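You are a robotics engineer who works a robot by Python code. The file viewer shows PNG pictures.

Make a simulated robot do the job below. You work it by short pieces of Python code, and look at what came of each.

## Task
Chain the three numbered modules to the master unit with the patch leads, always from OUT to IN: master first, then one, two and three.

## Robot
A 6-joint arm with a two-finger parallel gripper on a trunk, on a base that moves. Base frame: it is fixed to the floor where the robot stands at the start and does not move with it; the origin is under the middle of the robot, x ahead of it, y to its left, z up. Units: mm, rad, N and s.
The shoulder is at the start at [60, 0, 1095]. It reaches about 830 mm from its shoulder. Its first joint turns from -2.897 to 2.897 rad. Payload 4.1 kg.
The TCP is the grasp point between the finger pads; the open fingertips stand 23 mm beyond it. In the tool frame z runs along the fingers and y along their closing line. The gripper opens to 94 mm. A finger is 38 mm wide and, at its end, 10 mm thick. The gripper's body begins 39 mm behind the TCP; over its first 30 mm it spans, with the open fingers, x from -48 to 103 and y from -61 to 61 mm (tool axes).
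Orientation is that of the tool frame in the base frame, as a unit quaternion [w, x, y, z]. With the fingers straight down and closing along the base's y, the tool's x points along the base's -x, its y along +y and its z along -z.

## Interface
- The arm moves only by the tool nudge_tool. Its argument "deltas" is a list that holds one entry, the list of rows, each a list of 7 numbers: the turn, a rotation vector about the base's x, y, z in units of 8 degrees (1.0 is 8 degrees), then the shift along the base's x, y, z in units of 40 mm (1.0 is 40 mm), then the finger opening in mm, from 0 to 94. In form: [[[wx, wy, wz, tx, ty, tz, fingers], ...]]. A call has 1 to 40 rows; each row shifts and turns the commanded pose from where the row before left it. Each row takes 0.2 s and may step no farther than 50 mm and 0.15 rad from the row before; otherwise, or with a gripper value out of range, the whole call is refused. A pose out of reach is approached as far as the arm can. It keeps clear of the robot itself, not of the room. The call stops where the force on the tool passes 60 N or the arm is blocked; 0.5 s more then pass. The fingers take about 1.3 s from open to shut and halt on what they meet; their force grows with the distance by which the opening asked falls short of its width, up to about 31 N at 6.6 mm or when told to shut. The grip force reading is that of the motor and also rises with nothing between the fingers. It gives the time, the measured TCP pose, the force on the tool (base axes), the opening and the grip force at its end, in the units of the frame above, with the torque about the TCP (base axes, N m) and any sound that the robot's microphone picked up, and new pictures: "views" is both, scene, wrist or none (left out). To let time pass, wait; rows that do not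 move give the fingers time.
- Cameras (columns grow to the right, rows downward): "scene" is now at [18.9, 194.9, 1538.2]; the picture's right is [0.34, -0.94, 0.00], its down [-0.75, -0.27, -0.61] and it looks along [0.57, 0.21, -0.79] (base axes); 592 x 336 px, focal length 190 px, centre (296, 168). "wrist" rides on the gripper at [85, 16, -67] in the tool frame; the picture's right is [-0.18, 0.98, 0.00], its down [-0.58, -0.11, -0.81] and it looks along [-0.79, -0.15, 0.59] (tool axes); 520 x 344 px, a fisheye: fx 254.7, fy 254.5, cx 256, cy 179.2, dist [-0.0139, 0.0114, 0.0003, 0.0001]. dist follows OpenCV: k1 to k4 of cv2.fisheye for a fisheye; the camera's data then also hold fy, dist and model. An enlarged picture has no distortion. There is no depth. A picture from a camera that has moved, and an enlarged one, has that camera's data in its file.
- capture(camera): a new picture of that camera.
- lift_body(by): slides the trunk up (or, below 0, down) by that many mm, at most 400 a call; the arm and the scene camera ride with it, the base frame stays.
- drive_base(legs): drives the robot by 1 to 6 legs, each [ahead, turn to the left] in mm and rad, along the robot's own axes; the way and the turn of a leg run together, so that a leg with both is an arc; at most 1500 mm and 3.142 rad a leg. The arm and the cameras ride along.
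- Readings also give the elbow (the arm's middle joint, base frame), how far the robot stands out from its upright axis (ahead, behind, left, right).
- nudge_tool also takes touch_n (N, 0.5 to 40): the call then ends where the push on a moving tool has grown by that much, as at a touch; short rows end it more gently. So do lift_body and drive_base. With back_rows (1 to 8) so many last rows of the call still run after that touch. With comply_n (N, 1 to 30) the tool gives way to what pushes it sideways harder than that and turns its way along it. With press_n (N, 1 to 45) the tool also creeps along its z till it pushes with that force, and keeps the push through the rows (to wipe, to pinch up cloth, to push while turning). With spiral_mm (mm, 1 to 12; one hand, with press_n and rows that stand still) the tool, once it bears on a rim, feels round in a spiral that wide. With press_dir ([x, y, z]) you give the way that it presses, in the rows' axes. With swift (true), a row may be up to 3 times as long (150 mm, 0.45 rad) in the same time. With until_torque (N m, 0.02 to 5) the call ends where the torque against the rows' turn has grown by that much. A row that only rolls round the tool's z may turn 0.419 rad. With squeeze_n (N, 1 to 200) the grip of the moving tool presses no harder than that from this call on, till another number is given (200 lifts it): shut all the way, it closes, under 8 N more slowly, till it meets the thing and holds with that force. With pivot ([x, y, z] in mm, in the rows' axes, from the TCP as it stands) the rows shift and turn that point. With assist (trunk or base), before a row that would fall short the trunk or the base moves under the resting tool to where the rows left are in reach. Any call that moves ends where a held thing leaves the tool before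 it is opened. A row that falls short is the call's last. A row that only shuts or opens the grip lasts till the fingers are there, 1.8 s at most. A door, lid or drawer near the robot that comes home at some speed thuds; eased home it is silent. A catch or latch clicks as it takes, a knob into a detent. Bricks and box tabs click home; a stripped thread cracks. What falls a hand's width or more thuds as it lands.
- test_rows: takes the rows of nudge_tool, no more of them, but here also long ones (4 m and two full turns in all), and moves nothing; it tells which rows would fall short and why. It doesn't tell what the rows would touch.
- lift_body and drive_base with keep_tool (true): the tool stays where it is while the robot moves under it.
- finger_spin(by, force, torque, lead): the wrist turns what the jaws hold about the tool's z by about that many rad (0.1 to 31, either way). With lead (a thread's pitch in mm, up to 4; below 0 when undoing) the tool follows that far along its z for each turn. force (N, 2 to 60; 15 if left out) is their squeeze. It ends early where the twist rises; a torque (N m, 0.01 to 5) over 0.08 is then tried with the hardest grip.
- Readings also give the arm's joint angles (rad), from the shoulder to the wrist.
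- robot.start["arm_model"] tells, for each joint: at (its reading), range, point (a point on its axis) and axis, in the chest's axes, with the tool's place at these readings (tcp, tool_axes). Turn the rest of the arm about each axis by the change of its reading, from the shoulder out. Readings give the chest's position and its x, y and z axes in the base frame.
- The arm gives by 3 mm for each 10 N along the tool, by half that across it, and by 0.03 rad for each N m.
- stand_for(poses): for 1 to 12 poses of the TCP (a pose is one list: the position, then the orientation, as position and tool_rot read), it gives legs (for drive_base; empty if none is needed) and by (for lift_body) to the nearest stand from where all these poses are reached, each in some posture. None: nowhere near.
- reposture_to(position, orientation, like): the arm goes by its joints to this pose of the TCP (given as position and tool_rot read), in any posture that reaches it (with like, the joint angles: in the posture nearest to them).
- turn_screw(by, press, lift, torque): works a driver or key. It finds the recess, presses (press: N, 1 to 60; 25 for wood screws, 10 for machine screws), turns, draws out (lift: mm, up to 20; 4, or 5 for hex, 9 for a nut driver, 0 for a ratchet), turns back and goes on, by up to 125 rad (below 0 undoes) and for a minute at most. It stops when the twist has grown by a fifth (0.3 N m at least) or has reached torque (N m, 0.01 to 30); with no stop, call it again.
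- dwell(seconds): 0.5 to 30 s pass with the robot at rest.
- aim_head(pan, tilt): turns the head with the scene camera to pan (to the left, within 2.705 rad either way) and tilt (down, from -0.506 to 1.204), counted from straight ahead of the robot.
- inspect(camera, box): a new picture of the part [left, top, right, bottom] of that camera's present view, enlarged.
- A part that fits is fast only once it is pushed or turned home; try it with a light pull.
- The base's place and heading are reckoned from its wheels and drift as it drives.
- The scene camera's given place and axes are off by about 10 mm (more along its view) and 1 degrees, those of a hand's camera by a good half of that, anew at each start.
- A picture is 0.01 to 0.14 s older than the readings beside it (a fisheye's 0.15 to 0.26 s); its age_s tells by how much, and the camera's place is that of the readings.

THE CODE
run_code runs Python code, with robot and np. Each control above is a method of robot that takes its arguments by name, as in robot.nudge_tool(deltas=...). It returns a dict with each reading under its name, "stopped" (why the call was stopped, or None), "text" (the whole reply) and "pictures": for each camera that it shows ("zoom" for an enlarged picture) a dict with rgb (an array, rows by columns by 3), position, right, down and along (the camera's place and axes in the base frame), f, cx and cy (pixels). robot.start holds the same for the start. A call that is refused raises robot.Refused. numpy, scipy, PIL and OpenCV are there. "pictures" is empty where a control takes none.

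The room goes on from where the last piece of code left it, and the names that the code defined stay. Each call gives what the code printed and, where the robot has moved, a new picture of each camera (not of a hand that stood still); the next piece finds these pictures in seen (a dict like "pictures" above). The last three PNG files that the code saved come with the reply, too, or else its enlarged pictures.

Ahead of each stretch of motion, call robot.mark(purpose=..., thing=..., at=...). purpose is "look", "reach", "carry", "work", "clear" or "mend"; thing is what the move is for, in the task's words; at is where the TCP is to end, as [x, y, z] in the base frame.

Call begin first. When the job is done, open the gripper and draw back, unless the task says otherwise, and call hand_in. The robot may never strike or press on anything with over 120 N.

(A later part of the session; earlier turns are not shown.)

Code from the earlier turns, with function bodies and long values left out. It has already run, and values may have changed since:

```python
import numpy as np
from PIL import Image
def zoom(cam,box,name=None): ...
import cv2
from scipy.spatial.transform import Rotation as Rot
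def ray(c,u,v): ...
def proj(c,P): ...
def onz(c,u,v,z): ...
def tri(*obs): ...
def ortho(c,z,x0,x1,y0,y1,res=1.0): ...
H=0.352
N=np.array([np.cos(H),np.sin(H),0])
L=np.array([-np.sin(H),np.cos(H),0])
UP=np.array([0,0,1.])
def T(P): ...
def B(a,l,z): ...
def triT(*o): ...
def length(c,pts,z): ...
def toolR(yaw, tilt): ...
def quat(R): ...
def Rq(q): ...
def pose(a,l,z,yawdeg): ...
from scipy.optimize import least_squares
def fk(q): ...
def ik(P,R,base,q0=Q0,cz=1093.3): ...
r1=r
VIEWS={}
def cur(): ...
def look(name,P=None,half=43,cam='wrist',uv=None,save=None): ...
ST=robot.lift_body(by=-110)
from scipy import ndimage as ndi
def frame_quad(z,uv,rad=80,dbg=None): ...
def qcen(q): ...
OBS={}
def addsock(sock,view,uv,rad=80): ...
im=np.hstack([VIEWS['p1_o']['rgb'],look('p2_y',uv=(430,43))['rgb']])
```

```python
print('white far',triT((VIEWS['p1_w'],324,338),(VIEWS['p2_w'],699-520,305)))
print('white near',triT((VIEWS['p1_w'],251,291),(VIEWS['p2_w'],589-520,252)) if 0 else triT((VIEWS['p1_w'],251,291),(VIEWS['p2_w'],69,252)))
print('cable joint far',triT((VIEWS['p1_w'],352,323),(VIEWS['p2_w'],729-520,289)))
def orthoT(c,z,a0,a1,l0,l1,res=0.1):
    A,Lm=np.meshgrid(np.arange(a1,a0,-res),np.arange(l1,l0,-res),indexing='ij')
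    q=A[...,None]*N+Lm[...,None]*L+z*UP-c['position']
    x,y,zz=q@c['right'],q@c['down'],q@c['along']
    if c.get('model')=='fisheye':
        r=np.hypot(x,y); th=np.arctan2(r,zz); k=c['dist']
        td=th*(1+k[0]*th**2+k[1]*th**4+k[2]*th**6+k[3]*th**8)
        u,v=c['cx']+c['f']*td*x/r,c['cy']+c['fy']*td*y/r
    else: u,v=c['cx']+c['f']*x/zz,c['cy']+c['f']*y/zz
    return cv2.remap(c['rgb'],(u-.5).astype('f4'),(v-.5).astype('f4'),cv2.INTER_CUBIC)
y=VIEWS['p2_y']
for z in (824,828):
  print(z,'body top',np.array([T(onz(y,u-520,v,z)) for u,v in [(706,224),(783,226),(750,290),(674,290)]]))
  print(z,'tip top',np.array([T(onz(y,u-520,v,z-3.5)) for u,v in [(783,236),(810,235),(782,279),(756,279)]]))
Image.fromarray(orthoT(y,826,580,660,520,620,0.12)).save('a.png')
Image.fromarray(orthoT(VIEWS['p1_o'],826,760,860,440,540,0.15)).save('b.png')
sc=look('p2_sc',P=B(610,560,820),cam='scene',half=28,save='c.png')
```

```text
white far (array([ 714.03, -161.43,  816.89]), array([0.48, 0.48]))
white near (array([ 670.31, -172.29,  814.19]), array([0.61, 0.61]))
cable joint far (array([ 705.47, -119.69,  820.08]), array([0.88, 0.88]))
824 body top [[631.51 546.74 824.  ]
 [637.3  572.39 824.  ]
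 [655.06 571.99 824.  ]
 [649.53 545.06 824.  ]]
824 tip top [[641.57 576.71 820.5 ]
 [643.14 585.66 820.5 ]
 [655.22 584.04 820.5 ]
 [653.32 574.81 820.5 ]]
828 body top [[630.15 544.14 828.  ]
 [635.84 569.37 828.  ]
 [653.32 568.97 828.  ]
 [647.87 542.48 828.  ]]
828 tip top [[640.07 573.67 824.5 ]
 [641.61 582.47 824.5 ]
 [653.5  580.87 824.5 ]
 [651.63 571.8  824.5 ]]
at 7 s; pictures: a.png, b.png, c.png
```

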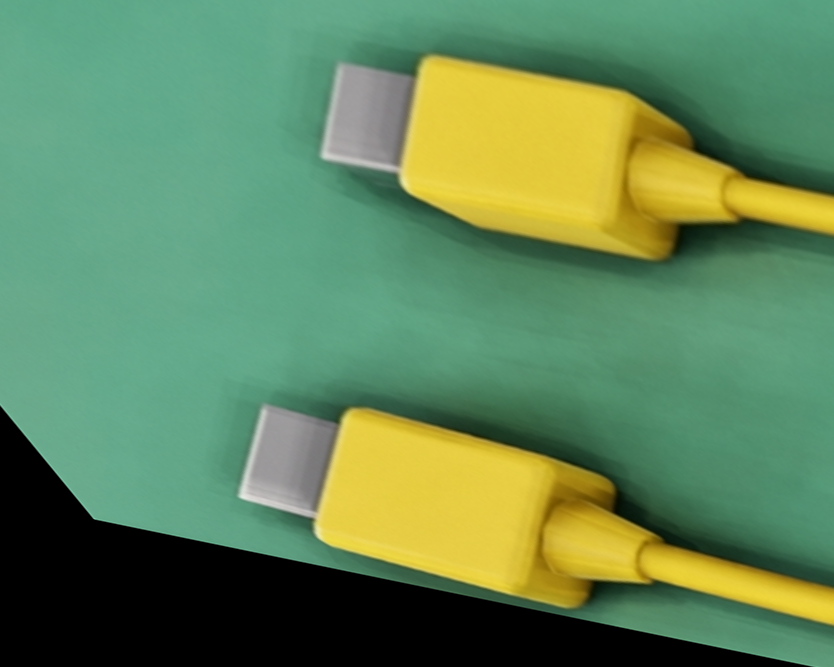

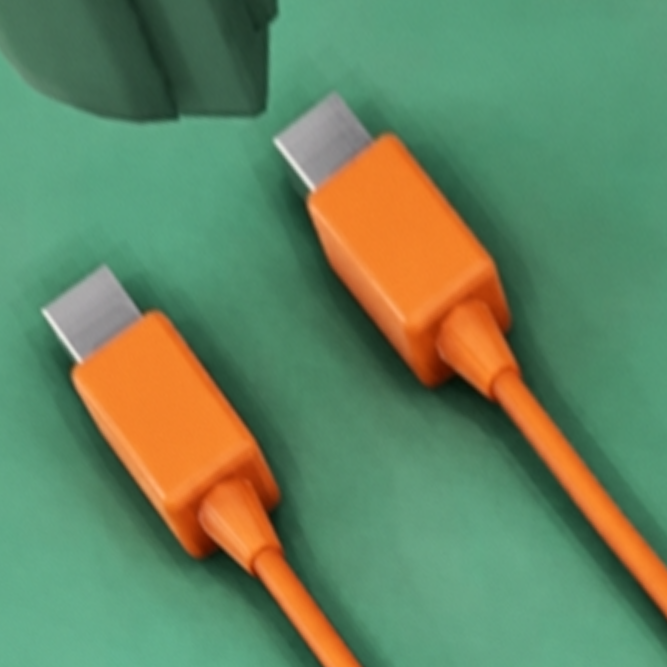

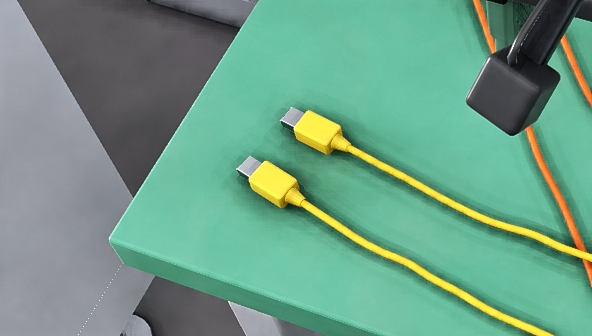

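```python
from scipy.spatial.transform import Slerp
TILT=np.radians(10)
def TR(yawdeg,tilt=None): return toolR(H+np.radians(yawdeg),TILT if tilt is None else tilt)
def plan(wps,grip,vmax=42.,wmax=0.125,ramp=3,blend=40.,start=None,g0=None):
    """wps: list of (P,R); smooth path from the present pose, corners rounded"""
    P0,R0=start if start is not None else cur()
    Ps=[P0]+[np.array(w[0],float) for w in wps];Rs=[R0]+[w[1] for w in wps]
    seg=[max(np.linalg.norm(Ps[i+1]-Ps[i]),np.linalg.norm(Rot.from_matrix(Rs[i+1]@Rs[i].T).as_rotvec())*vmax/wmax,1e-3) for i in range(len(wps))]
    S=np.r_[0,np.cumsum(seg)];ss=np.linspace(0,S[-1],801)
    PP=np.stack([np.interp(ss,S,[p[k] for p in Ps]) for k in range(3)],1)
    RV=Slerp(S,Rot.from_matrix(np.array(Rs)))(np.clip(ss,0,S[-1]))
    QQ=RV.as_quat()
    for i in range(1,len(QQ)):
        if QQ[i]@QQ[i-1]<0:QQ[i]*=-1
    if len(wps)>1 and blend>0:
        w=int(min(blend,0.9*seg[0],0.9*seg[-1])/(ss[1]-ss[0]))
        if w>1:
            def sm(X):
                Xp=np.vstack([2*X[0]-X[w:0:-1],X,2*X[-1]-X[-2:-w-2:-1]]);k=np.ones(2*w+1)/(2*w+1)
                return np.stack([np.convolve(Xp[:,j],k,'valid') for j in range(X.shape[1])],1)
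            PP=sm(PP);QQ=sm(QQ)
    RV=Rot.from_quat(QQ)
    c=np.maximum(np.linalg.norm(np.diff(PP,axis=0),axis=1)/vmax,(RV[1:]*RV[:-1].inv()).magnitude()/wmax)
    C=np.r_[0,np.cumsum(c+1e-9)]
    n=1
    while True:
        v=np.array([min(1,(i+1)/(ramp+1),(n-i)/(ramp+1)) for i in range(n)])
        if v.sum()>=C[-1]:break
        n+=1
    tt=np.cumsum(v)/v.sum()*C[-1];idx=np.interp(tt,C,np.arange(len(C)))
    Pn=np.stack([np.interp(idx,np.arange(len(C)),PP[:,k]) for k in range(3)],1)
    Rn=Slerp(np.arange(len(C)),RV)(np.clip(idx,0,len(C)-1))
    rows=[];p=P0;r=Rot.from_matrix(R0)
    for i in range(n):
        g=grip if g0 is None else g0+(grip-g0)*min(1,(i+1)/max(1,n*0.7))
        rows.append([*((Rn[i]*r.inv()).as_rotvec()/np.radians(8)),*((Pn[i]-p)/40),g]);p=Pn[i];r=Rn[i]
    return [[float(x) for x in row] for row in rows]
def run(rows,**kw):
    global ST
    ST=robot.nudge_tool(deltas=[rows],**kw)
    P,R=cur();f=np.array(ST['wrist_force'])
    print('rows',len(rows),'stopped',ST['stopped'],'| T',T(P),'yaw %.2f tilt %.2f roll %.2f'%ytr(R),'| F(a,l,z)',T(f),'gap',ST['finger_gap'],'gf',ST['gripper_force'],'t',ST['time_s'])
    extra=[l for l in ST['text'].split('\n') if not l.startswith(('time_s','position','tool_rot','wrist_force','finger_gap','gripper_force','elbow','trunk','robot x','stands','chest','head'))]
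    print('   ',extra)
    return ST
def ytr(R):
    y=R[:,1];yaw=np.arctan2(-y[0],y[1]);f=np.array([np.cos(yaw),np.sin(yaw),0])
    return (np.degrees((yaw-H+np.pi)%(2*np.pi)-np.pi),np.degrees(np.arctan2(R[:,2]@f,-R[2,2])),np.degrees(np.arcsin(y[2])))
def mark(p,t,P): robot.mark(purpose=p,thing=t,at=[float(v) for v in P])
tgt=B(706,-125,935)
rows=plan([(tgt,TR(-78.5))],34,g0=94)
print(len(rows));print(robot.test_rows(deltas=[rows])['text'])
```

```text
16
every row is in reach
at 7 s; pictures: scene, wrist
```

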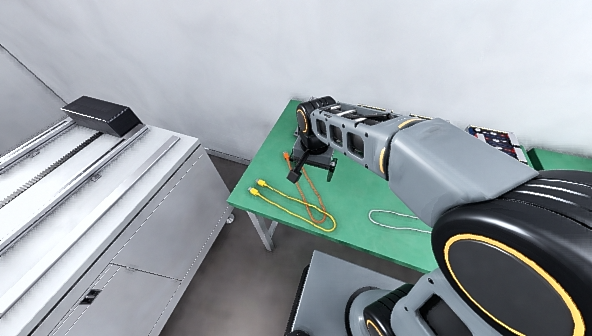

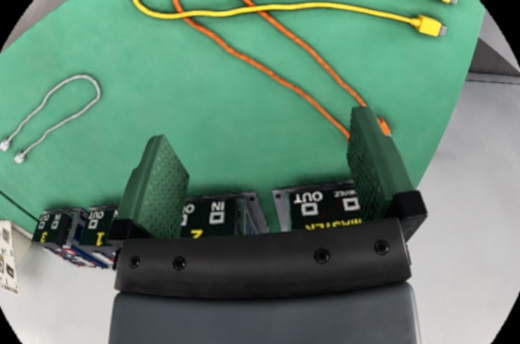

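```python
look('p2_fL',uv=(165,160));look('p2_fR',uv=(365,135))
mark('reach','white patch lead, first plug',B(712,-150,840))
run(rows)
print(ST['text'])
w=look('p3_w',P=B(695,-160,820),save='a.png')
a=look('p3_I3',P=B(903,-240,871),save='b.png');a=look('p3_1',P=B(905,-30,871),save='c.png')
```

```text
rows 16 stopped None | T [ 704.36 -124.8   935.5 ] yaw -78.56 tilt 9.82 roll -0.17 | F(a,l,z) [-0.14  0.48 -0.7 ] gap 33.7 gf 0.0 t 11.0
    ['ft_torque: [0.01, 0.01, -0.01]', 'joint angles: [0.511, 0.264, 0.0, 1.936, -0.178, 0.838, 0.956]', "joints allow a turn about the tool's z of: [1.92, -3.84]"]
time_s: 11.0
position: [704.2, 125.7, 935.5]
tool_rot: [0.074, 0.486, 0.87, -0.043]
wrist_force: [-0.3, 0.4, -0.7]
ft_torque: [0.01, 0.01, -0.01]
finger_gap: 33.7
gripper_force: 0.0
joint angles: [0.511, 0.264, 0.0, 1.936, -0.178, 0.838, 0.956]
elbow: [400.1, 204.2, 1281.4]
joints allow a turn about the tool's z of: [1.92, -3.84]
trunk travel left (down, up): [-415.0, 175.0]
robot x, y, heading: [230.0, 200.4, 0.336]
stands out: [475.0, 255.0, 299.0, 272.0]
chest position: [230.0, 203.3, 985.9]
chest axes: [[0.9441, 0.3297, 0.0], [-0.3297, 0.9441, 0.0], [0.0, 0.0, 1.0]]
head pan, tilt: [0.344, 0.916]
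at 11 s; pictures: scene, wrist, a.png, b.png, c.png
```

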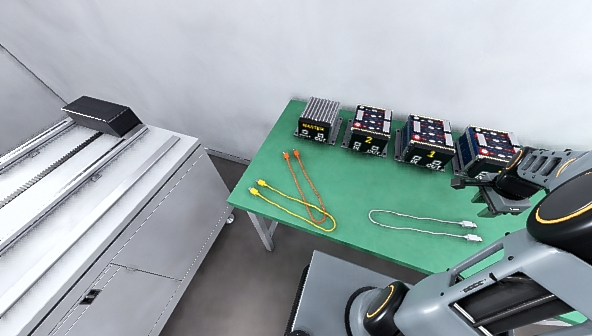

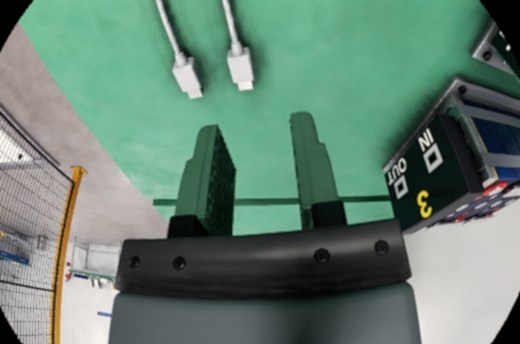

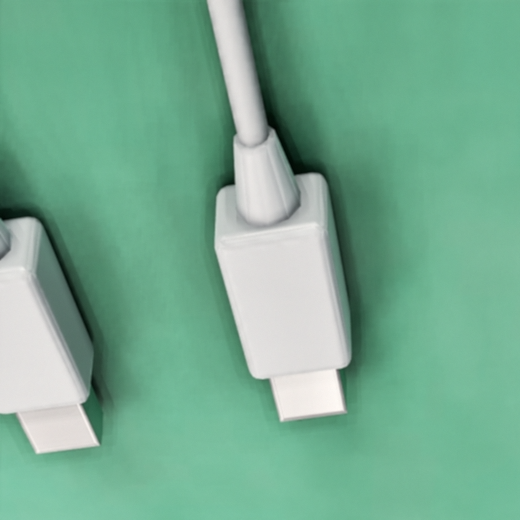

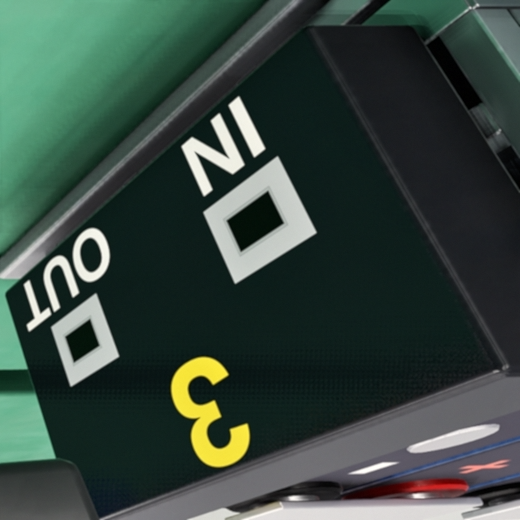

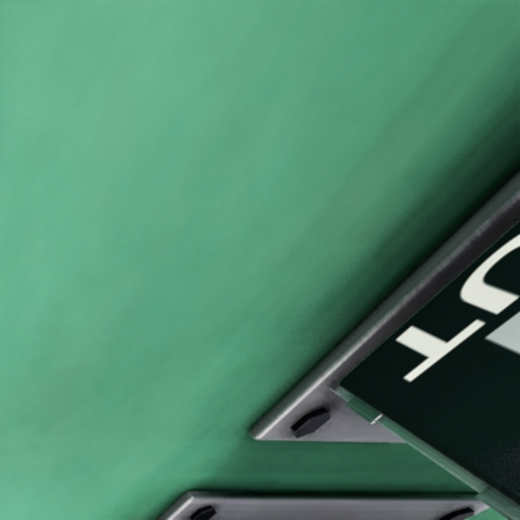

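```python
print(addsock('I3','p3_I3',(255,222),90),addsock('O3','p3_I3',(82,342),50))
def camR(c): 
    M=np.c_[c['right'],c['down'],c['along']];u,s,vt=np.linalg.svd(M);return u@vt
# nominal mount from all views
def mount_nom():
    seen_={};
    for v in VIEWS.values():
        if v['rgb'].shape[0]==520: seen_[tuple(v['tcp'])]=v
    Rm=Rot.from_matrix(np.array([v['R'].T@camR(v) for v in seen_.values()])).mean().as_matrix()
    tm=np.array([(camR(v)@Rm.T).T@(v['position']-v['tcp']) for v in seen_.values()])
    return Rm,tm.mean(0),tm.std(0)
RM,TM,sd=mount_nom();print(RM,TM,sd)
CAL=np.zeros(6)
def toolof(v): return v['tcp'],camR(v)@RM.T
def cc(v,cal=None):
    """camera with corrected mount"""
    cal=CAL if cal is None else cal
    Rt=camR(v)@RM.T;Rc=Rt@Rot.from_rotvec(cal[:3]/1000).as_matrix()@RM
    d=dict(v);d['position']=v['position']+Rt@cal[3:];d['right'],d['down'],d['along']=Rc[:,0],Rc[:,1],Rc[:,2];return d
def projn(c,P):
    q=np.asarray(P,float)-c['position'];z=q@c['along']
    return np.stack([c['cx']+c['f']*(q@c['right'])/z,c['cy']+c['f']*(q@c['down'])/z],-1)
SN=['MO','I2','O2','I1','O1','I3','O3']
SOCK={'MO':[911.2,399.7,872],'I2':[909.3,244,872],'O2':[908.5,174,872],'I1':[906.5,18.4,872],'O1':[905.5,-51.6,872],'I3':[903,-207,872],'O3':[903,-278,872]}
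def corners(c,yaw,w,h):
    l=np.array([-np.sin(H+yaw),np.cos(H+yaw),0]);C=B(*c)
    return np.array([C+sl*l*w/2+sz*UP*h/2 for sl,sz in [(-1,-1),(1,-1),(1,1),(-1,1)]])
EXTRA=[]
def ba(verbose=True,sig_pose=(0.3,0.7)):
    global CAL,YAW,DIM
    poses=sorted({tuple(VIEWS[v]['tcp']) for s in OBS for v in OBS[s]})
    def unpack(x):
        return x[:6],x[6:13],x[13:13+14].reshape(7,2),x[27],x[28],x[29],x[30:32],x[32:].reshape(-1,6)
    def f(x):
        cal,da,lz,a0,yaw,z0,dim,pe=unpack(x);res=[cal[:3]/9*0.5,cal[3:]/4*0.5,da/0.15*0.5,(lz[:,1])/0.1*0.5,(pe[:,:3]/sig_pose[1]*0.5).ravel(),(pe[:,3:]/sig_pose[0]*0.5).ravel()]
        res.append([(lz[1,0]-lz[2,0]-70)*3,(lz[3,0]-lz[4,0]-70)*3,(lz[5,0]-lz[6,0]-70)*3,(lz[1,0]+lz[5,0]-2*lz[3,0])*0.1])
        for i,s in enumerate(SN):
            c=[a0-np.tan(yaw/1000)*lz[i,0]+da[i],lz[i,0],z0+lz[i,1]]
            for v,(o,h) in OBS.get(s,{}).items():
                cam=cc(VIEWS[v],cal+pe[poses.index(tuple(VIEWS[v]['tcp']))]);uv=projn(cam,corners(c,yaw/1000,*dim))
                k=min(range(4),key=lambda k:np.abs(np.roll(o,k,0)-uv).sum())
                res.append((np.roll(o,k,0)-uv).ravel())
        for e in EXTRA: res.append(e(cal))
        return np.concatenate([np.ravel(r) for r in res])
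    x0=np.r_[CAL,np.zeros(7),np.array([[SOCK[s][1],0] for s in SN]).ravel(),906,-13,872,24,21,np.zeros(6*len(poses))]
    sol=least_squares(f,x0);cal,da,lz,a0,yaw,z0,dim,pe=unpack(sol.x);CAL=cal.copy();YAW=yaw/1000;DIM=dim
    for i,s in enumerate(SN): SOCK[s]=np.array([a0-np.tan(YAW)*lz[i,0]+da[i],lz[i,0],z0+lz[i,1]])
    sdv=np.sqrt(np.diag(np.linalg.inv(sol.jac.T@sol.jac)))*0.5
    if verbose: print('cal',cal,'+-',sdv[:6],'\nyaw deg',np.degrees(YAW),'dim',dim,'z0 sd',sdv[29],'a0 sd',sdv[27],'rms',np.sqrt(np.mean(sol.fun**2)),'\n',{s:SOCK[s].round(2).tolist() for s in SN},'\npose err',pe)
ba()
look('p3_fL',uv=(212,150));look('p3_fR',uv=(305,140))
Image.fromarray(np.vstack([np.hstack([VIEWS['p2_fL']['rgb'],VIEWS['p2_fR']['rgb']]),np.hstack([VIEWS['p3_fL']['rgb'],VIEWS['p3_fR']['rgb']])])).save('a.png')
```

```text
(array([255.83, 221.79]), array([254.27, 221.94])) (array([ 83.18, 340.99]), array([ 81.88, 341.11]))
[[-0.19 -0.58 -0.79]
 [ 0.98 -0.11 -0.15]
 [-0.   -0.81  0.59]] [ 83.41  15.5  -66.72] [0.2  1.3  1.18]
cal [ 0.7   2.53 -1.51 10.47  3.88 -0.58] +- [0.92 1.89 6.24 1.92 1.89 3.97] 
yaw deg -0.7555569366820192 dim [24.36 21.37] z0 sd 4.066711352025967 a0 sd 1.6506618799576602 rms 0.28364058577018 
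 {'MO': [897.41, 404.06, 873.88], 'I2': [895.36, 249.71, 873.89], 'O2': [894.45, 179.71, 873.9], 'I1': [892.44, 27.17, 873.9], 'O1': [891.52, -42.82, 873.91], 'I3': [889.35, -196.77, 874.0], 'O3': [888.69, -266.61, 873.85]} 
pose err [[ 0.15 -0.52 -0.13 -0.04 -0.32 -0.29]
 [-0.29  0.06  0.34  0.05  0.33 -0.03]
 [ 0.14  0.48 -0.21  0.04  0.01  0.32]]
at 11 s; pictures: a.png
```

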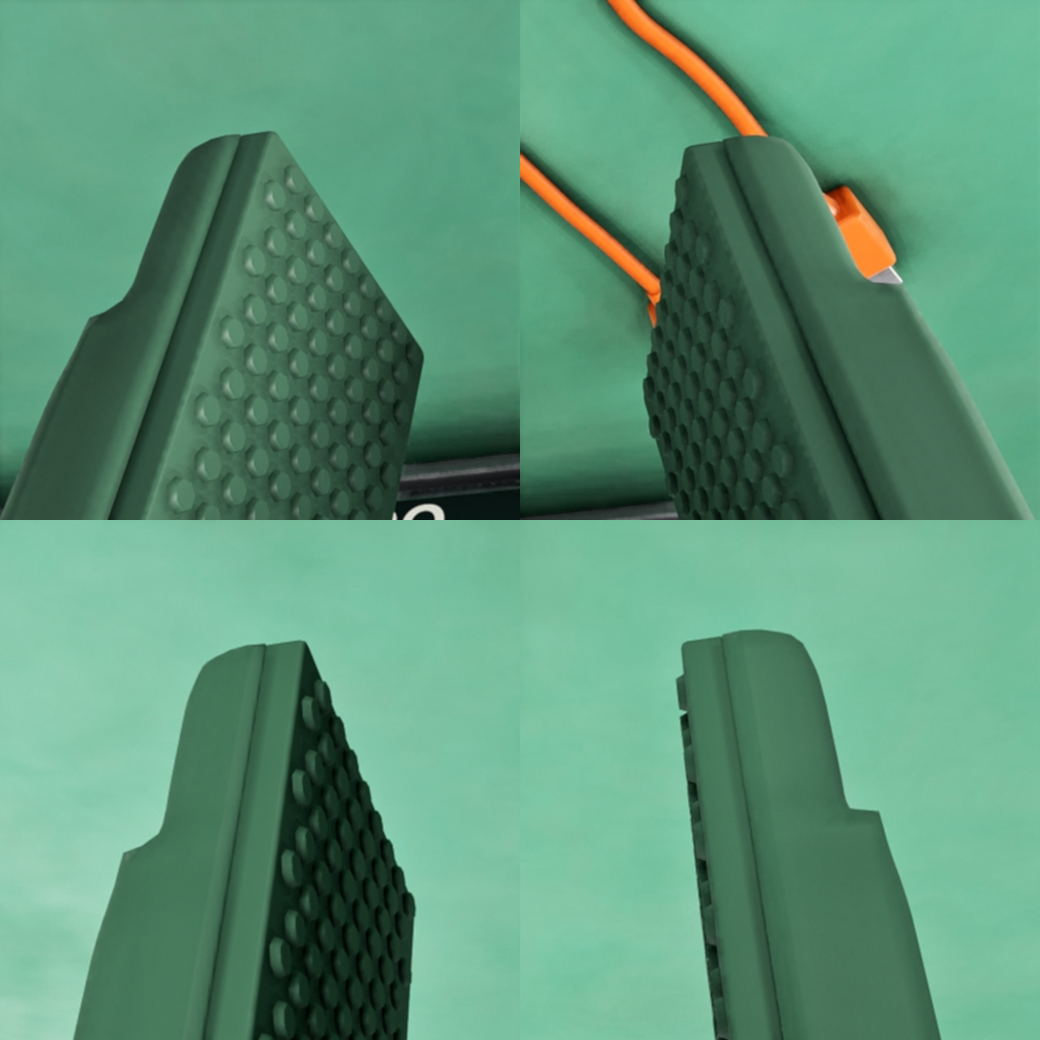

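```python
for k in ('p1_M','p2_M','p3_w'):
    v=VIEWS[k];print(k,(camR(v)@RM.T).T@(v['position']-v['tcp']),v['R'].T@(v['position']-v['tcp']),Rot.from_matrix(v['R'].T@camR(v)@RM.T).as_rotvec()*1000)
def toolcam(v,cal):
    d=dict(v);Rc=Rot.from_rotvec(cal[:3]/1000).as_matrix()@RM
    d['position']=TMN+cal[3:];d['right'],d['down'],d['along']=Rc[:,0],Rc[:,1],Rc[:,2];return d
TMN=np.array([85,16,-67.])
FO={'A':[('p2_fL',-1,94.2,(241,136)),('p2_fR',1,94.2,(203,141)),('p3_fL',-1,33.7,(266,125)),('p3_fR',1,33.7,(202,116))],
'B':[('p2_fL',-1,94.2,(90,317)),('p2_fR',1,94.2,(382,284)),('p3_fL',-1,33.7,(124,332)),('p3_fR',1,33.7,(359,292))],
'C':[('p2_fL',-1,94.2,(274,132)),('p2_fR',1,94.2,(166,147)),('p3_fL',-1,33.7,(304,121)),('p3_fR',1,33.7,(163,123))],
'D':[('p2_fL',-1,94.2,(424,357)),('p3_fL',-1,33.7,(415,383))]}
def ff(x):
    cal=np.r_[x[:3],0,x[3],0];res=[x[:3]/9]
    for i,k in enumerate(FO):
        p=x[4+3*i:7+3*i]
        for v,s,g,uv in FO[k]:
            res.append(projn(toolcam(VIEWS[v],cal),[p[0],s*(g/2+p[1]),p[2]])-uv)
    return np.concatenate(res)
sol=least_squares(ff,np.r_[0,0,0,0,19,3,23,19,12,8,19,0,23,-19,0,23]);print(sol.x[:4],sol.x[4:].reshape(-1,3),sol.fun)
```

```text
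p1_M [ 83.13  13.76 -68.38] [ 83.11  13.73 -68.4 ] [-0.83  0.1   0.39]
p2_M [ 83.58  15.89 -66.07] [ 83.56  15.87 -66.1 ] [-1.65  0.02  1.05]
p3_w [ 83.54  16.87 -65.71] [ 83.57  16.91 -65.66] [ 2.48 -0.12 -1.44]
[0.19 0.   1.63 0.07] [[  7.73   4.3   26.74]
 [  7.63  13.42   5.15]
 [  7.29   1.09  27.13]
 [-29.05   0.57  26.44]] [ 0.02  0.    0.18 -0.31 -0.38 -0.57 -0.27 -0.02  0.42  0.24  0.2   0.34  0.65  0.34 -0.09  0.02  0.61 -0.32 -1.04 -0.18 -0.37  0.06  0.21  0.2
 -0.17  0.13  0.27 -0.42 -3.5   0.36  3.03]
at 11 s; pictures: none, as the robot has not moved
```

```python
def fkpose(st):
    p,R=fk(np.array(st['joint angles']));C=np.array(st['chest axes']).T
    return np.array(st['chest position'])+C@p,C@R
for st,k in ((r1,'p1_M'),(ST,'p3_w')):
    p,R=fkpose(st);v=VIEWS[k]
    print(p-v['tcp'],Rot.from_matrix(v['R'].T@R).as_rotvec()*1000,Rot.from_matrix(v['R'].T@camR(v)@RM.T).as_rotvec()*1000)
USECAM=False
def toolR_of(v): return camR(v)@RM.T if USECAM else v['R']
def cc(v,cal=None):
    cal=CAL if cal is None else cal
    Rt=toolR_of(v);Rc=Rt@Rot.from_rotvec(cal[:3]/1000).as_matrix()@RM
    d=dict(v);d['position']=v['tcp']+Rt@(TMN+cal[3:]);d['right'],d['down'],d['along']=Rc[:,0],Rc[:,1],Rc[:,2];return d
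for USECAM in (True,False):
    CAL=np.zeros(6);EXTRA=[];ba(sig_pose=(0.3,0.8))
```

```text
[ 0.13 -0.3  -0.46] [-0.4  -0.52  0.3 ] [-0.83  0.1   0.39]
[ 1.51 -0.51 -0.97] [ 2.11 -1.2  -0.41] [ 2.48 -0.12 -1.44]
cal [ 2.27  1.    3.27  9.27  2.54 -0.54] +- [0.96 1.93 6.3  1.93 1.9  3.97] 
yaw deg -0.9028593160946269 dim [24.24 21.24] z0 sd 4.070074677554051 a0 sd 1.676567008186817 rms 0.30523167386591227 
 {'MO': [894.72, 401.62, 876.03], 'I2': [892.28, 248.31, 876.04], 'O2': [891.19, 178.31, 876.05], 'I1': [888.81, 26.97, 876.05], 'O1': [887.71, -43.02, 876.06], 'I3': [885.13, -196.81, 876.15], 'O3': [884.34, -266.6, 876.0]} 
pose err [[-0.46  0.34 -0.63  0.13  0.3   0.01]
 [ 0.43 -0.79  0.82 -0.11 -0.3  -0.24]
 [ 0.06  0.46 -0.16  0.04  0.02  0.23]]
cal [ 1.14 -0.58  1.93 10.42  2.72 -0.64] +- [0.96 1.93 6.33 1.94 1.89 3.97] 
yaw deg -0.7839211407617926 dim [24.23 21.19] z0 sd 4.069327648047765 a0 sd 1.672002577394125 rms 0.3145801348640986 
 {'MO': [893.55, 402.53, 876.97], 'I2': [891.43, 249.37, 876.99], 'O2': [890.49, 179.37, 877.0], 'I1': [888.42, 28.31, 877.0], 'O1': [887.47, -41.68, 877.01], 'I3': [885.21, -195.31, 877.1], 'O3': [884.57, -265.1, 876.94]} 
pose err [[-0.92  0.19 -0.32  0.08  0.29 -0.03]
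 [ 0.76 -0.64  0.57 -0.07 -0.29 -0.23]
 [ 0.17  0.45 -0.24  0.04  0.02  0.25]]
at 11 s; pictures: none, as the robot has not moved
```

```python
def fingerpts(cal):
    out={};res=[]
    for k in FO:
        A=np.zeros((3,3));b=np.zeros(3)
        for v,s,g,uv in FO[k]:
            o,d=ray(toolcam(VIEWS[v],cal),*uv);Sg=np.diag([1,s,1.]);o=Sg@o-np.array([0,g/2,0]);d=Sg@d
            M=np.eye(3)-np.outer(d,d);A+=M;b+=M@o
        p=np.linalg.solve(A,b);out[k]=p
        for v,s,g,uv in FO[k]: res.append((projn(toolcam(VIEWS[v],cal),[p[0],s*(g/2+p[1]),p[2]])-uv)*(0.1 if k=='D' else 0.3))
    return out,np.concatenate(res)
def fextra(cal):
    p,res=fingerpts(cal)
    return np.r_[res,((p['C'][0]+p['D'][0])/2)/0.7*0.5,((p['C'][2]+p['D'][2])/2-22.8)/0.6*0.5]
EXTRA=[fextra];USECAM=False;ba(sig_pose=(0.8,1.0));print(fingerpts(CAL)[0])
w=cc(VIEWS['p3_w'])
for z in (826,828,830,832,834):
    b=np.array([T(onz(w,u,v,z)) for u,v in [(218,248),(327,233),(349,367),(251,380)]]);t=np.array([T(onz(w,u,v,z-3)) for u,v in [(281,422),(347,414)]])
    print(z,b[:,:2].round(1).tolist(),'w',np.linalg.norm(b[0]-b[1]).round(1),np.linalg.norm(b[2]-b[3]).round(1),'len',np.linalg.norm(b[0]-b[3]).round(1),'tip',t[:,:2].round(1).tolist(),np.linalg.norm(t[0]-t[1]).round(2))
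print('cable joint',triT((cc(VIEWS['p1_w']),352,323),(cc(VIEWS['p2_w']),209,289),(w,253,140)))
print('tip corner',triT((cc(VIEWS['p1_w']),314,351),(cc(VIEWS['p2_w']),170,320),(w,347,414)))
```

```text
cal [-0.21  1.97  1.5  10.41  0.02 -3.99] +- [1.   1.96 1.45 0.65 0.2  0.63] 
yaw deg -0.8997237793502404 dim [24.21 21.22] z0 sd 1.087059880937301 a0 sd 1.0564677670309912 rms 0.283803634745759 
 {'MO': [893.14, 400.63, 879.24], 'I2': [890.71, 247.36, 879.25], 'O2': [889.62, 177.36, 879.26], 'I1': [887.26, 26.92, 879.26], 'O1': [886.17, -43.08, 879.27], 'I3': [883.57, -195.75, 879.4], 'O3': [882.86, -265.48, 879.16]} 
pose err [[-0.8   0.25 -0.03  0.49  0.76 -0.14]
 [ 0.13 -0.27  0.69  0.02 -0.25 -0.65]
 [ 0.13  0.03 -0.5  -0.46  0.4   0.88]]
{'A': array([18.3 ,  4.31, 22.92]), 'B': array([18.18, 13.42,  1.31]), 'C': array([17.86,  1.09, 23.31]), 'D': array([-18.41,   0.53,  22.57])}
826 [[684.1, -137.4], [700.7, -135.1], [704.2, -159.9], [687.4, -162.4]] w 16.8 16.9 len 25.2 tip [[692.0, -174.6], [704.0, -172.9]] 12.09
828 [[684.3, -136.0], [700.7, -133.6], [704.1, -158.1], [687.6, -160.7]] w 16.6 16.7 len 24.9 tip [[692.1, -172.7], [703.9, -171.1]] 11.95
830 [[684.5, -134.5], [700.7, -132.2], [704.0, -156.4], [687.7, -158.9]] w 16.4 16.5 len 24.6 tip [[692.2, -170.8], [703.9, -169.2]] 11.8
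832 [[684.7, -133.0], [700.6, -130.7], [704.0, -154.7], [687.9, -157.1]] w 16.2 16.3 len 24.3 tip [[692.3, -169.0], [703.8, -167.3]] 11.66
834 [[684.8, -131.6], [700.6, -129.3], [703.9, -152.9], [688.0, -155.3]] w 15.9 16.1 len 24.0 tip [[692.3, -167.1], [703.7, -165.4]] 11.51
cable joint (array([ 691.91, -120.07,  824.06]), array([2.96, 1.2 , 2.2 ]))
tip corner (array([ 704.04, -164.89,  830.98]), array([0.59, 0.23, 0.52]))
at 11 s; pictures: none, as the robot has not moved
```

```python
def hd(yaw): return np.array([np.cos(np.radians(yaw)),np.sin(np.radians(yaw)),0])
yaw=-82.3;c=np.array([694.3,-144.5,0])
g=c-13.2*hd(yaw);g[2]=819+27.1
pre=g+np.array([0,0,36])-6*hd(yaw)
run(plan([(B(*pre),TR(yaw))],33,vmax=25,ramp=2))
print(pre,fkpose(ST)[0]-cur()[0])
w=look('p4_w',P=B(c[0],c[1],826),save='a.png')
a=look('p4_I3',P=B(884,-230,879),save='b.png')
```

```text
rows 5 stopped None | T [ 691.17 -124.75  879.7 ] yaw -82.40 tilt 10.13 roll 0.09 | F(a,l,z) [-0.12 -0.91 -0.3 ] gap 33.7 gf 0.1 t 12.4
    ['ft_torque: [0.0, 0.02, 0.0]', 'joint angles: [0.522, 0.333, 0.0, 2.032, -0.222, 0.675, 1.065]', "joints allow a turn about the tool's z of: [1.92, -4.014]"]
[ 691.73 -125.47  882.1 ] [1.37 0.39 0.32]
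at 12 s; pictures: scene, wrist, a.png, b.png
```

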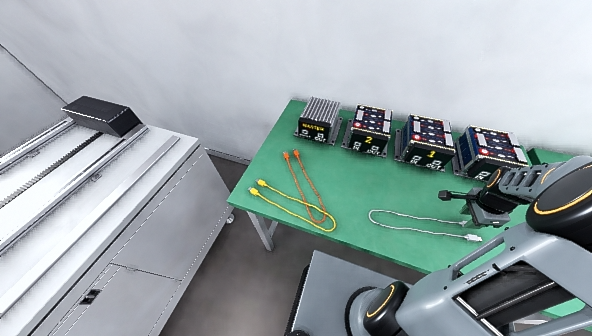

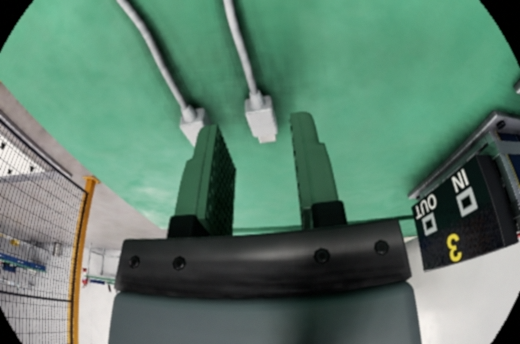

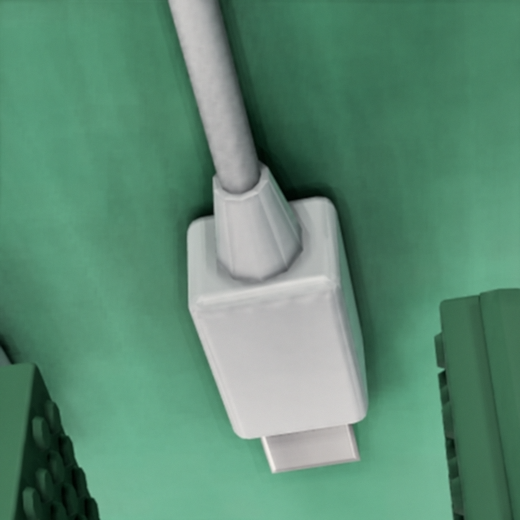

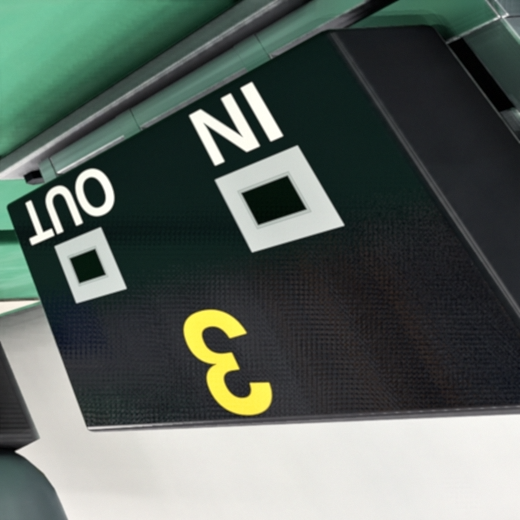

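```python
print(addsock('I3','p4_I3',(274,201),90),addsock('O3','p4_I3',(88,266),50))
ba(sig_pose=(0.8,1.0))
PD=np.array([26,18,14,2,12,12,8.])   # Lb,Wb,Hb,r,Lt,Wt,Ht
def sdbox(p,c,h,r=0.):
    q=np.abs(p-c)-(np.array(h)-r);return np.linalg.norm(np.maximum(q,0),axis=-1)+np.minimum(q.max(-1),0)-r
def plug_sd(p,D):
    b=sdbox(p,np.array([-D[0]/2,0,0]),D[:3]/2,D[3]);t=sdbox(p,np.array([D[4]/2-1,0,0]),[D[4]/2+1,D[5]/2,D[6]/2],0.1)
    return np.minimum(b,t)
def rays(c,uv):
    d=np.outer((uv[:,0]-c['cx'])/c['f'],c['right'])+np.outer((uv[:,1]-c['cy'])/c['f'],c['down'])+c['along']
    return d/np.linalg.norm(d,axis=1)[:,None]
def raymin(c,uv,P,R,D):
    d=rays(c,uv)@R;o=(c['position']-P)@R
    t0=d@(np.array([-7,0,0.])-o);best=[]
    for fn in (lambda p:sdbox(p,np.array([-D[0]/2,0,0]),D[:3]/2,D[3]),lambda p:sdbox(p,np.array([D[4]/2-1,0,0]),[D[4]/2+1,D[5]/2,D[6]/2],0.1)):
        lo=t0-45;hi=t0+45
        for _ in range(32):
            m1=lo+(hi-lo)*.382;m2=lo+(hi-lo)*.618
            k=fn(o+d*m1[:,None])<fn(o+d*m2[:,None]);hi=np.where(k,m2,hi);lo=np.where(k,lo,m1)
        p=o+d*lo[:,None];best.append((fn(p),p))
    k=best[0][0]<best[1][0]
    return np.where(k,best[0][0],best[1][0]),np.where(k[:,None],best[0][1],best[1][1])
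def outline(v,seed,step=4):
    a=v['rgb'].astype(float)
    lin=(a/255)**2.2
    g=(a[...,1]-a[...,0])/(a[...,1]+a[...,0]+20)
    m=ndi.binary_opening(ndi.gaussian_filter(g,0.8)<0.09,iterations=1)
    lab,n=ndi.label(m);k=lab[int(seed[1]),int(seed[0])]
    m=ndi.binary_fill_holes(lab==k)
    cnt=max(cv2.findContours(m.astype('u1'),cv2.RETR_EXTERNAL,cv2.CHAIN_APPROX_NONE)[0],key=len)[:,0].astype(float)
    sm=np.stack([ndi.gaussian_filter1d(cnt[:,j],3,mode='wrap') for j in (0,1)],1)
    tg=np.roll(sm,-1,0)-np.roll(sm,1,0);tg/=np.linalg.norm(tg,axis=1)[:,None]+1e-9;nn=np.c_[tg[:,1],-tg[:,0]]
    s=np.arange(-5,5.01,.25);pts=[]
    for o,n_ in zip(sm[::step],nn[::step]):
        if not(8<o[0]<a.shape[1]-8 and 8<o[1]<a.shape[0]-8):continue
        pr=ndi.map_coordinates(a[...,0],[o[1]+n_[1]*s,o[0]+n_[0]*s],order=1)
        gr=np.abs(np.gradient(ndi.gaussian_filter1d(pr,3)));wt=np.clip(gr-0.6*gr.max(),0,None)
        if wt.sum()>0: pts.append(o+n_*(wt@s)/wt.sum()+.5)
    return np.array(pts)
def plugR(yaw,pitch=0,roll=0): return Rot.from_euler('ZYX',[H+np.radians(yaw),np.radians(pitch),np.radians(roll)]).as_matrix()
def fitplug(views,x0,freeD=False,zprior=None,save=None,angsig=0.5):
    """x0: a,l,z of shoulder centre, yaw"""
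    global PD
    x=np.r_[x0[:4],0,0,PD];cams=[cc(VIEWS[v]) for v in views]
    O=[outline(c,projn(c,B(*x[:3])+plugR(x[3])@np.array([-13,0,7]))) for c in cams]
    for thr in (8,4,1.5,0.6):
        sel=[]
        for c,o in zip(cams,O):
            d,p=raymin(c,o,B(*x[:3]),plugR(*x[3:6]),x[6:]);
            sel.append(o[(np.abs(d)<thr)&~((p[:,0]<-x[6]+4)&(np.abs(p[:,1])<7))])
        def f(y):
            D=y[6:] if freeD else PD
            r=[raymin(c,o,B(*y[:3]),plugR(*y[3:6]),D)[0] for c,o in zip(cams,sel)]
            r.append(y[4:6]/angsig*0.3)
            if freeD:r.append((y[6:]-PD)/np.array([2,2,2,1,2,1,.3])*0.1)
            if zprior is not None:r.append([(y[2]-zprior[0])/zprior[1]*0.3])
            return np.concatenate(r)
        sol=least_squares(f,x if freeD else x[:6],loss='soft_l1',f_scale=0.2,diff_step=None,x_scale=1.0,max_nfev=25)
        x=sol.x if freeD else np.r_[sol.x,PD]
    print('plug',x[:6],'dims',x[6:],'rms %.3f n %d'%(np.sqrt(np.mean(sol.fun**2)),len(sol.fun)))
    if save:
        ims=[]
        for c,o in zip(cams,sel):
            im=c['rgb'].copy()
            for p in o:cv2.circle(im,(int(p[0]),int(p[1])),1,(255,0,255),-1)
            drawplug(im,c,B(*x[:3]),plugR(*x[3:6]),x[6:]);ims.append(im)
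        Image.fromarray(np.hstack(ims)).save(save)
    return x
def drawplug(im,c,P,R,D):
    for x0,x1,w,h in ((-D[0],0,D[1],D[2]),(0,D[4],D[5],D[6])):
        V=np.array([[x,y,z] for x in (x0,x1) for y in (-w/2,w/2) for z in (-h/2,h/2)]);uv=projn(c,P+V@R.T)-.5
        for i in range(8):
            for j in range(i):
                if bin(i^j).count('1')==1: cv2.line(im,tuple((uv[i]*16).astype(int)),tuple((uv[j]*16).astype(int)),(0,0,255),1,cv2.LINE_AA,4)
x=fitplug(['p3_w','p4_w'],[696,-157.4,825,-82.3],freeD=True,save='a.png')
```

```text
(array([274.02, 200.68]), array([272.53, 200.89])) (array([ 88.29, 266.17]), array([ 87.14, 266.35]))
cal [-0.17  1.47  1.95 10.76  0.07 -3.96] +- [0.93 1.55 1.41 0.62 0.19 0.62] 
yaw deg -0.9493419177810337 dim [24.25 21.22] z0 sd 0.8936307108827015 a0 sd 0.8693586645053806 rms 0.28344255090092707 
 {'MO': [892.9, 400.39, 879.22], 'I2': [890.34, 247.06, 879.24], 'O2': [889.19, 177.06, 879.25], 'I1': [886.7, 26.54, 879.25], 'O1': [885.55, -43.45, 879.26], 'I3': [882.81, -196.15, 879.37], 'O3': [882.05, -265.88, 879.15]} 
pose err [[-0.9   0.31  0.23  0.65  0.7  -0.1 ]
 [ 0.01 -0.18  0.98  0.21 -0.31 -0.66]
 [-0.11 -0.14 -0.72  0.49  1.01 -0.14]
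 [ 0.28  0.08 -0.11 -0.85 -0.29  0.97]]
plug [ 695.31 -157.06  825.09  -81.97    1.63   -0.22] dims [26.18 15.46 11.43 -1.75 17.42 13.29  0.05] rms 0.252 n 264
at 12 s; pictures: a.png
```

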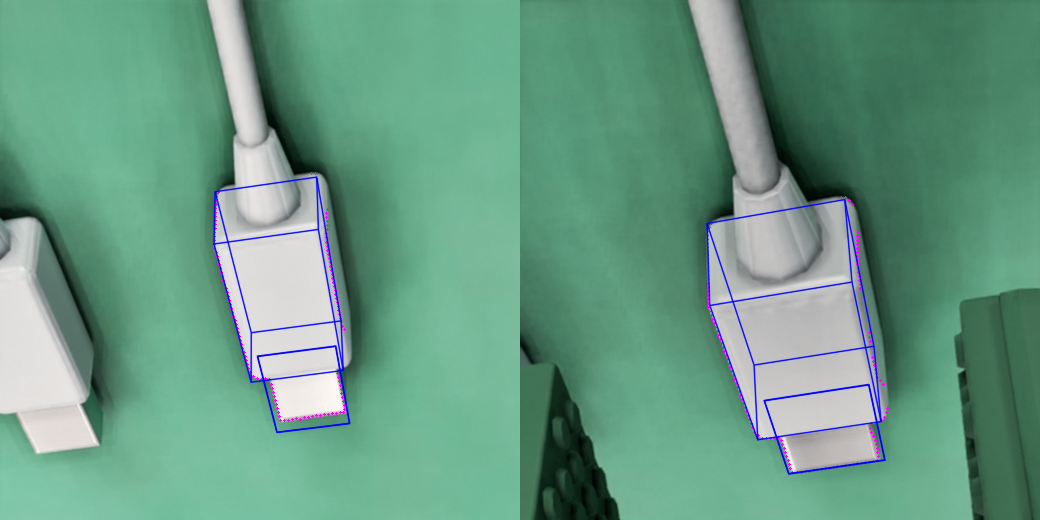

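```python
from scipy.spatial import ConvexHull
SPH=np.array([[np.cos(a)*np.cos(b),np.sin(a)*np.cos(b),np.sin(b)] for a in np.linspace(0,2*np.pi,16,endpoint=False) for b in np.linspace(-np.pi/2,np.pi/2,9)])
def hullpts(uv,step=5):
    h=ConvexHull(uv);V=uv[h.vertices];V=np.vstack([V,V[:1]]);s=np.r_[0,np.cumsum(np.linalg.norm(np.diff(V,axis=0),axis=1))]
    t=np.arange(0,s[-1],step);f=lambda t:np.c_[np.interp(t%s[-1],s,V[:,0]),np.interp(t%s[-1],s,V[:,1])]
    tg=f(t+2)-f(t-2);tg/=np.linalg.norm(tg,axis=1)[:,None]
    return f(t),np.c_[tg[:,1],-tg[:,0]],h
def inside(h,p,m=0): return (p@h.equations[:,:2].T+h.equations[:,2]).max(1)<m
def boxV(x0,x1,y0,y1,z0,z1): return np.array([[x,y,z] for x in (x0,x1) for y in (y0,y1) for z in (z0,z1)],float)
def fingerhulls(c,gap):
    out=[]
    for s in (-1,1):
        for V in (boxV(-19,19,s*(gap/2-.2),s*(gap/2+10.5),0,23.3),boxV(-19,19,s*(gap/2-.2),s*(gap/2+14),-39,2)):
            out.append(ConvexHull(projn(c,c['tcp']+V@c['R'].T)))
    return out
def edgepts(c,P,R,D,rng,gap=None,minc=1.0):
    r=D[3];V=boxV(-D[0]+r,-r,-D[1]/2+r,D[1]/2-r,-D[2]/2+r,D[2]/2-r)
    pb,nb,hb=hullpts(projn(c,P+(V[:,None]+SPH*r).reshape(-1,3)@R.T))
    pt,nt,ht=hullpts(projn(c,P+boxV(0,D[4],-D[5]/2,D[5]/2,-D[6]/2,D[6]/2)@R.T),3)
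    an=np.linspace(0,2*np.pi,12,endpoint=False)
    boot=ConvexHull(projn(c,P+np.vstack([np.c_[np.full(12,-D[0]),5.5*np.cos(an),5.5*np.sin(an)],np.c_[np.full(12,-D[0]-14),4*np.cos(an),4*np.sin(an)]])@R.T))
    k=~inside(hb,pt,4);p=np.vstack([pb,pt[k]]);n=np.vstack([nb,nt[k]]);part=np.r_[np.zeros(len(pb)),np.ones(k.sum())]
    k=~inside(boot,p,5)
    if gap is not None:
        for h in fingerhulls(c,gap): k&=~inside(h,p,3)
    k&=(p>10).all(1)&(p[:,0]<c['rgb'].shape[1]-10)&(p[:,1]<c['rgb'].shape[0]-10)
    a=np.log(c['rgb'].astype(float)+25)*100;s=np.arange(-rng-3,rng+3.01,.25);out=[];pp=[]
    for o,nn,pa in zip(p[k],n[k],part[k]):
        tg=np.array([-nn[1],nn[0]])
        pr=np.array([np.mean([ndi.map_coordinates(a[...,ch],[o[1]-.5+nn[1]*s+tg[1]*e,o[0]-.5+nn[0]*s+tg[0]*e],order=1,mode='nearest') for e in (-1.5,0,1.5)],0) for ch in range(3)])
        gr=np.linalg.norm(np.gradient(ndi.gaussian_filter1d(pr,3,axis=1),axis=1)*4,axis=0);gw=gr*(np.abs(s)<=rng)
        i=gw.argmax()
        if gw[i]<minc or abs(s[i])>=rng-.2: continue
        wt=np.clip(gr-0.6*gr[i],0,None)*(np.abs(s-s[i])<2.5)
        out.append(o+nn*(wt@s)/wt.sum());pp.append(pa)
    return np.array(out),np.array(pp)
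def raypart(c,uv,part,P,R,D):
    d=rays(c,uv)@R;o=(c['position']-P)@R;t0=d@(np.array([-7,0,0.])-o)
    cen=np.where(part[:,None]>0,[D[4]/2-1,0,0],[-D[0]/2,0,0]);hh=np.where(part[:,None]>0,[D[4]/2+1,D[5]/2,D[6]/2],D[:3]/2);rr=np.where(part>0,0.05,D[3])
    def fn(p):
        q=np.abs(p-cen)-(hh-rr[:,None]);return np.linalg.norm(np.maximum(q,0),axis=-1)+np.minimum(q.max(-1),0)-rr
    lo=t0-45;hi=t0+45
    for _ in range(34):
        m1=lo+(hi-lo)*.382;m2=lo+(hi-lo)*.618
        k=fn(o+d*m1[:,None])<fn(o+d*m2[:,None]);hi=np.where(k,m2,hi);lo=np.where(k,lo,m1)
    return fn(o+d*lo[:,None])
def lsq(f,x,**k): 
    s=least_squares(lambda d:f(x+d-1),np.ones(len(x)),diff_step=2e-3,loss='soft_l1',f_scale=0.12,max_nfev=30,**k);s.x=x+s.x-1;return s
def fitplug(views,x0,freeD=False,zprior=None,save=None,angsig=0.5,rngs=(16,9,5,4),gap=None):
    x=np.r_[x0[:4],0,0,PD];cams=[cc(VIEWS[v]) for v in views];nv=len(views)
    off=np.zeros((nv,3))
    for rng in rngs:
        E=[edgepts(c,B(*x[:3])+o,plugR(*x[3:6]),x[6:],rng,gap if gap is not None else ST['finger_gap']) for c,o in zip(cams,off)]
        def f(y):
            D=y[6:13] if freeD else PD;of=y[-3*nv:].reshape(nv,3)
            r=[raypart(c,*e,B(*y[:3])+o,plugR(*y[3:6]),D) for c,e,o in zip(cams,E,of)]
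            r.append(y[4:6]/angsig*0.2);r.append(of.ravel()/0.8*0.2 if nv>1 else of.ravel()*10)
            if freeD:r.append((y[6:13]-PD)/np.array([2,2,2,1,2,1,.3])*0.2)
            if zprior is not None:r.append([(y[2]-zprior[0])/zprior[1]*0.2])
            return np.concatenate(r)
        sol=lsq(f,np.r_[x if freeD else x[:6],off.ravel()])
        off=sol.x[-3*nv:].reshape(nv,3);x=sol.x[:13] if freeD else np.r_[sol.x[:6],PD]
    print('plug',x[:6],'dims',x[6:],'rms %.3f n %d'%(np.sqrt(np.mean(sol.fun**2)),len(sol.fun)),'off',[T(o).round(2).tolist() for o in off])
    if save:
        ims=[]
        for c,e,o in zip(cams,E,off):
            im=c['rgb'].copy();drawplug(im,c,B(*x[:3])+o,plugR(*x[3:6]),x[6:])
            for p in e[0]:cv2.circle(im,(int(p[0]),int(p[1])),1,(255,0,255),-1)
            ims.append(im)
        Image.fromarray(np.hstack(ims)).save(save)
    x[:3]+=T(off[-1]);return x
PD=np.array([26,17,14,1.5,12,12,8.])
x=fitplug(['p3_w','p4_w'],[696,-157.4,825,-82.3],freeD=True,save='a.png')
```

```text
plug [ 695.96 -156.69  825.48  -81.53    0.04   -0.18] dims [26.46 17.17 13.96  2.23 10.71 11.31  8.32] rms 0.074 n 339 off [[0.17, 0.75, 0.66], [-0.17, -0.75, -0.66]]
at 12 s; pictures: a.png
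```

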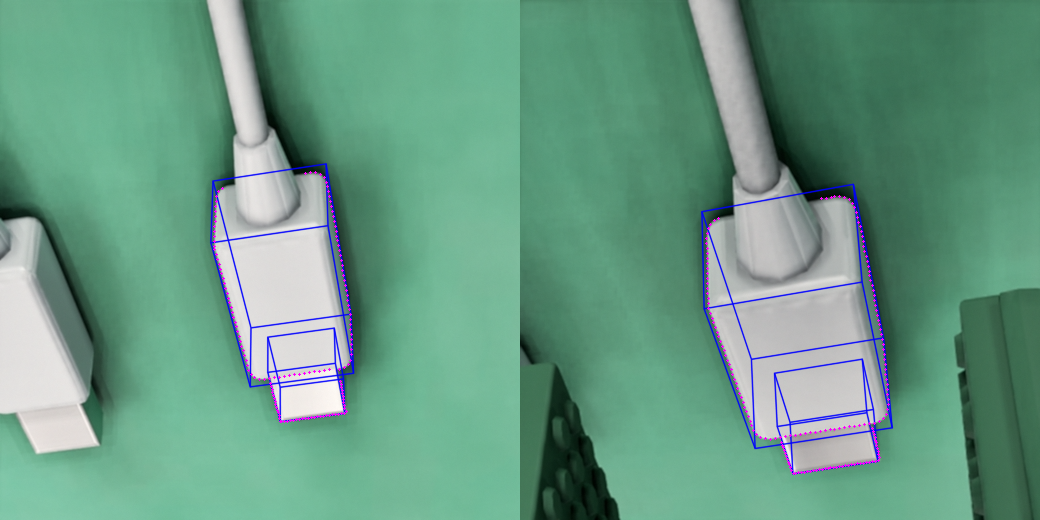

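```python
PD=x[6:].copy()
def grasp_pose(x,back=3.5,clear=1.3):
    g=x[:3]-(22.7+back)*hd(x[3]);g[2]=x[2]-PD[2]/2+25.95+clear;return g
g=grasp_pose(x);print(g)
mark('reach','white patch lead, first plug',B(*g))
rows=plan([(B(*g),TR(x[3]))],33,vmax=12,ramp=1)
run(rows,touch_n=5)
w=look('p5_w',P=B(*x[:3])-13*plugR(x[3])[:,0],save='a.png')
x5=fitplug(['p5_w'],x,save='b.png')
P,R=cur();print('shoulder in tool',R.T@(B(*x5[:3])-P), 'tcp above plug axis',P[2]-x5[2])
```

```text
[ 691.93 -131.53  845.09]
rows 4 stopped None | T [ 692.03 -131.99  846.5 ] yaw -81.37 tilt 10.18 roll 0.15 | F(a,l,z) [ 0.58  0.43 -0.7 ] gap 33.7 gf 0.1 t 14.2
    ['ft_torque: [0.0, 0.01, 0.0]', 'joint angles: [0.539, 0.421, 0.0, 2.032, -0.243, 0.588, 1.061]', "joints allow a turn about the tool's z of: [1.92, -4.014]"]
plug [ 696.8  -156.93  824.71  -81.      0.11   -0.13] dims [26.46 17.17 13.96  2.23 10.71 11.31  8.32] rms 0.059 n 199 off [[0.0, -0.0, -0.0]]
shoulder in tool [-21.13   0.92  25.93] tcp above plug axis 21.786912616048653
at 14 s; pictures: scene, wrist, a.png, b.png
```

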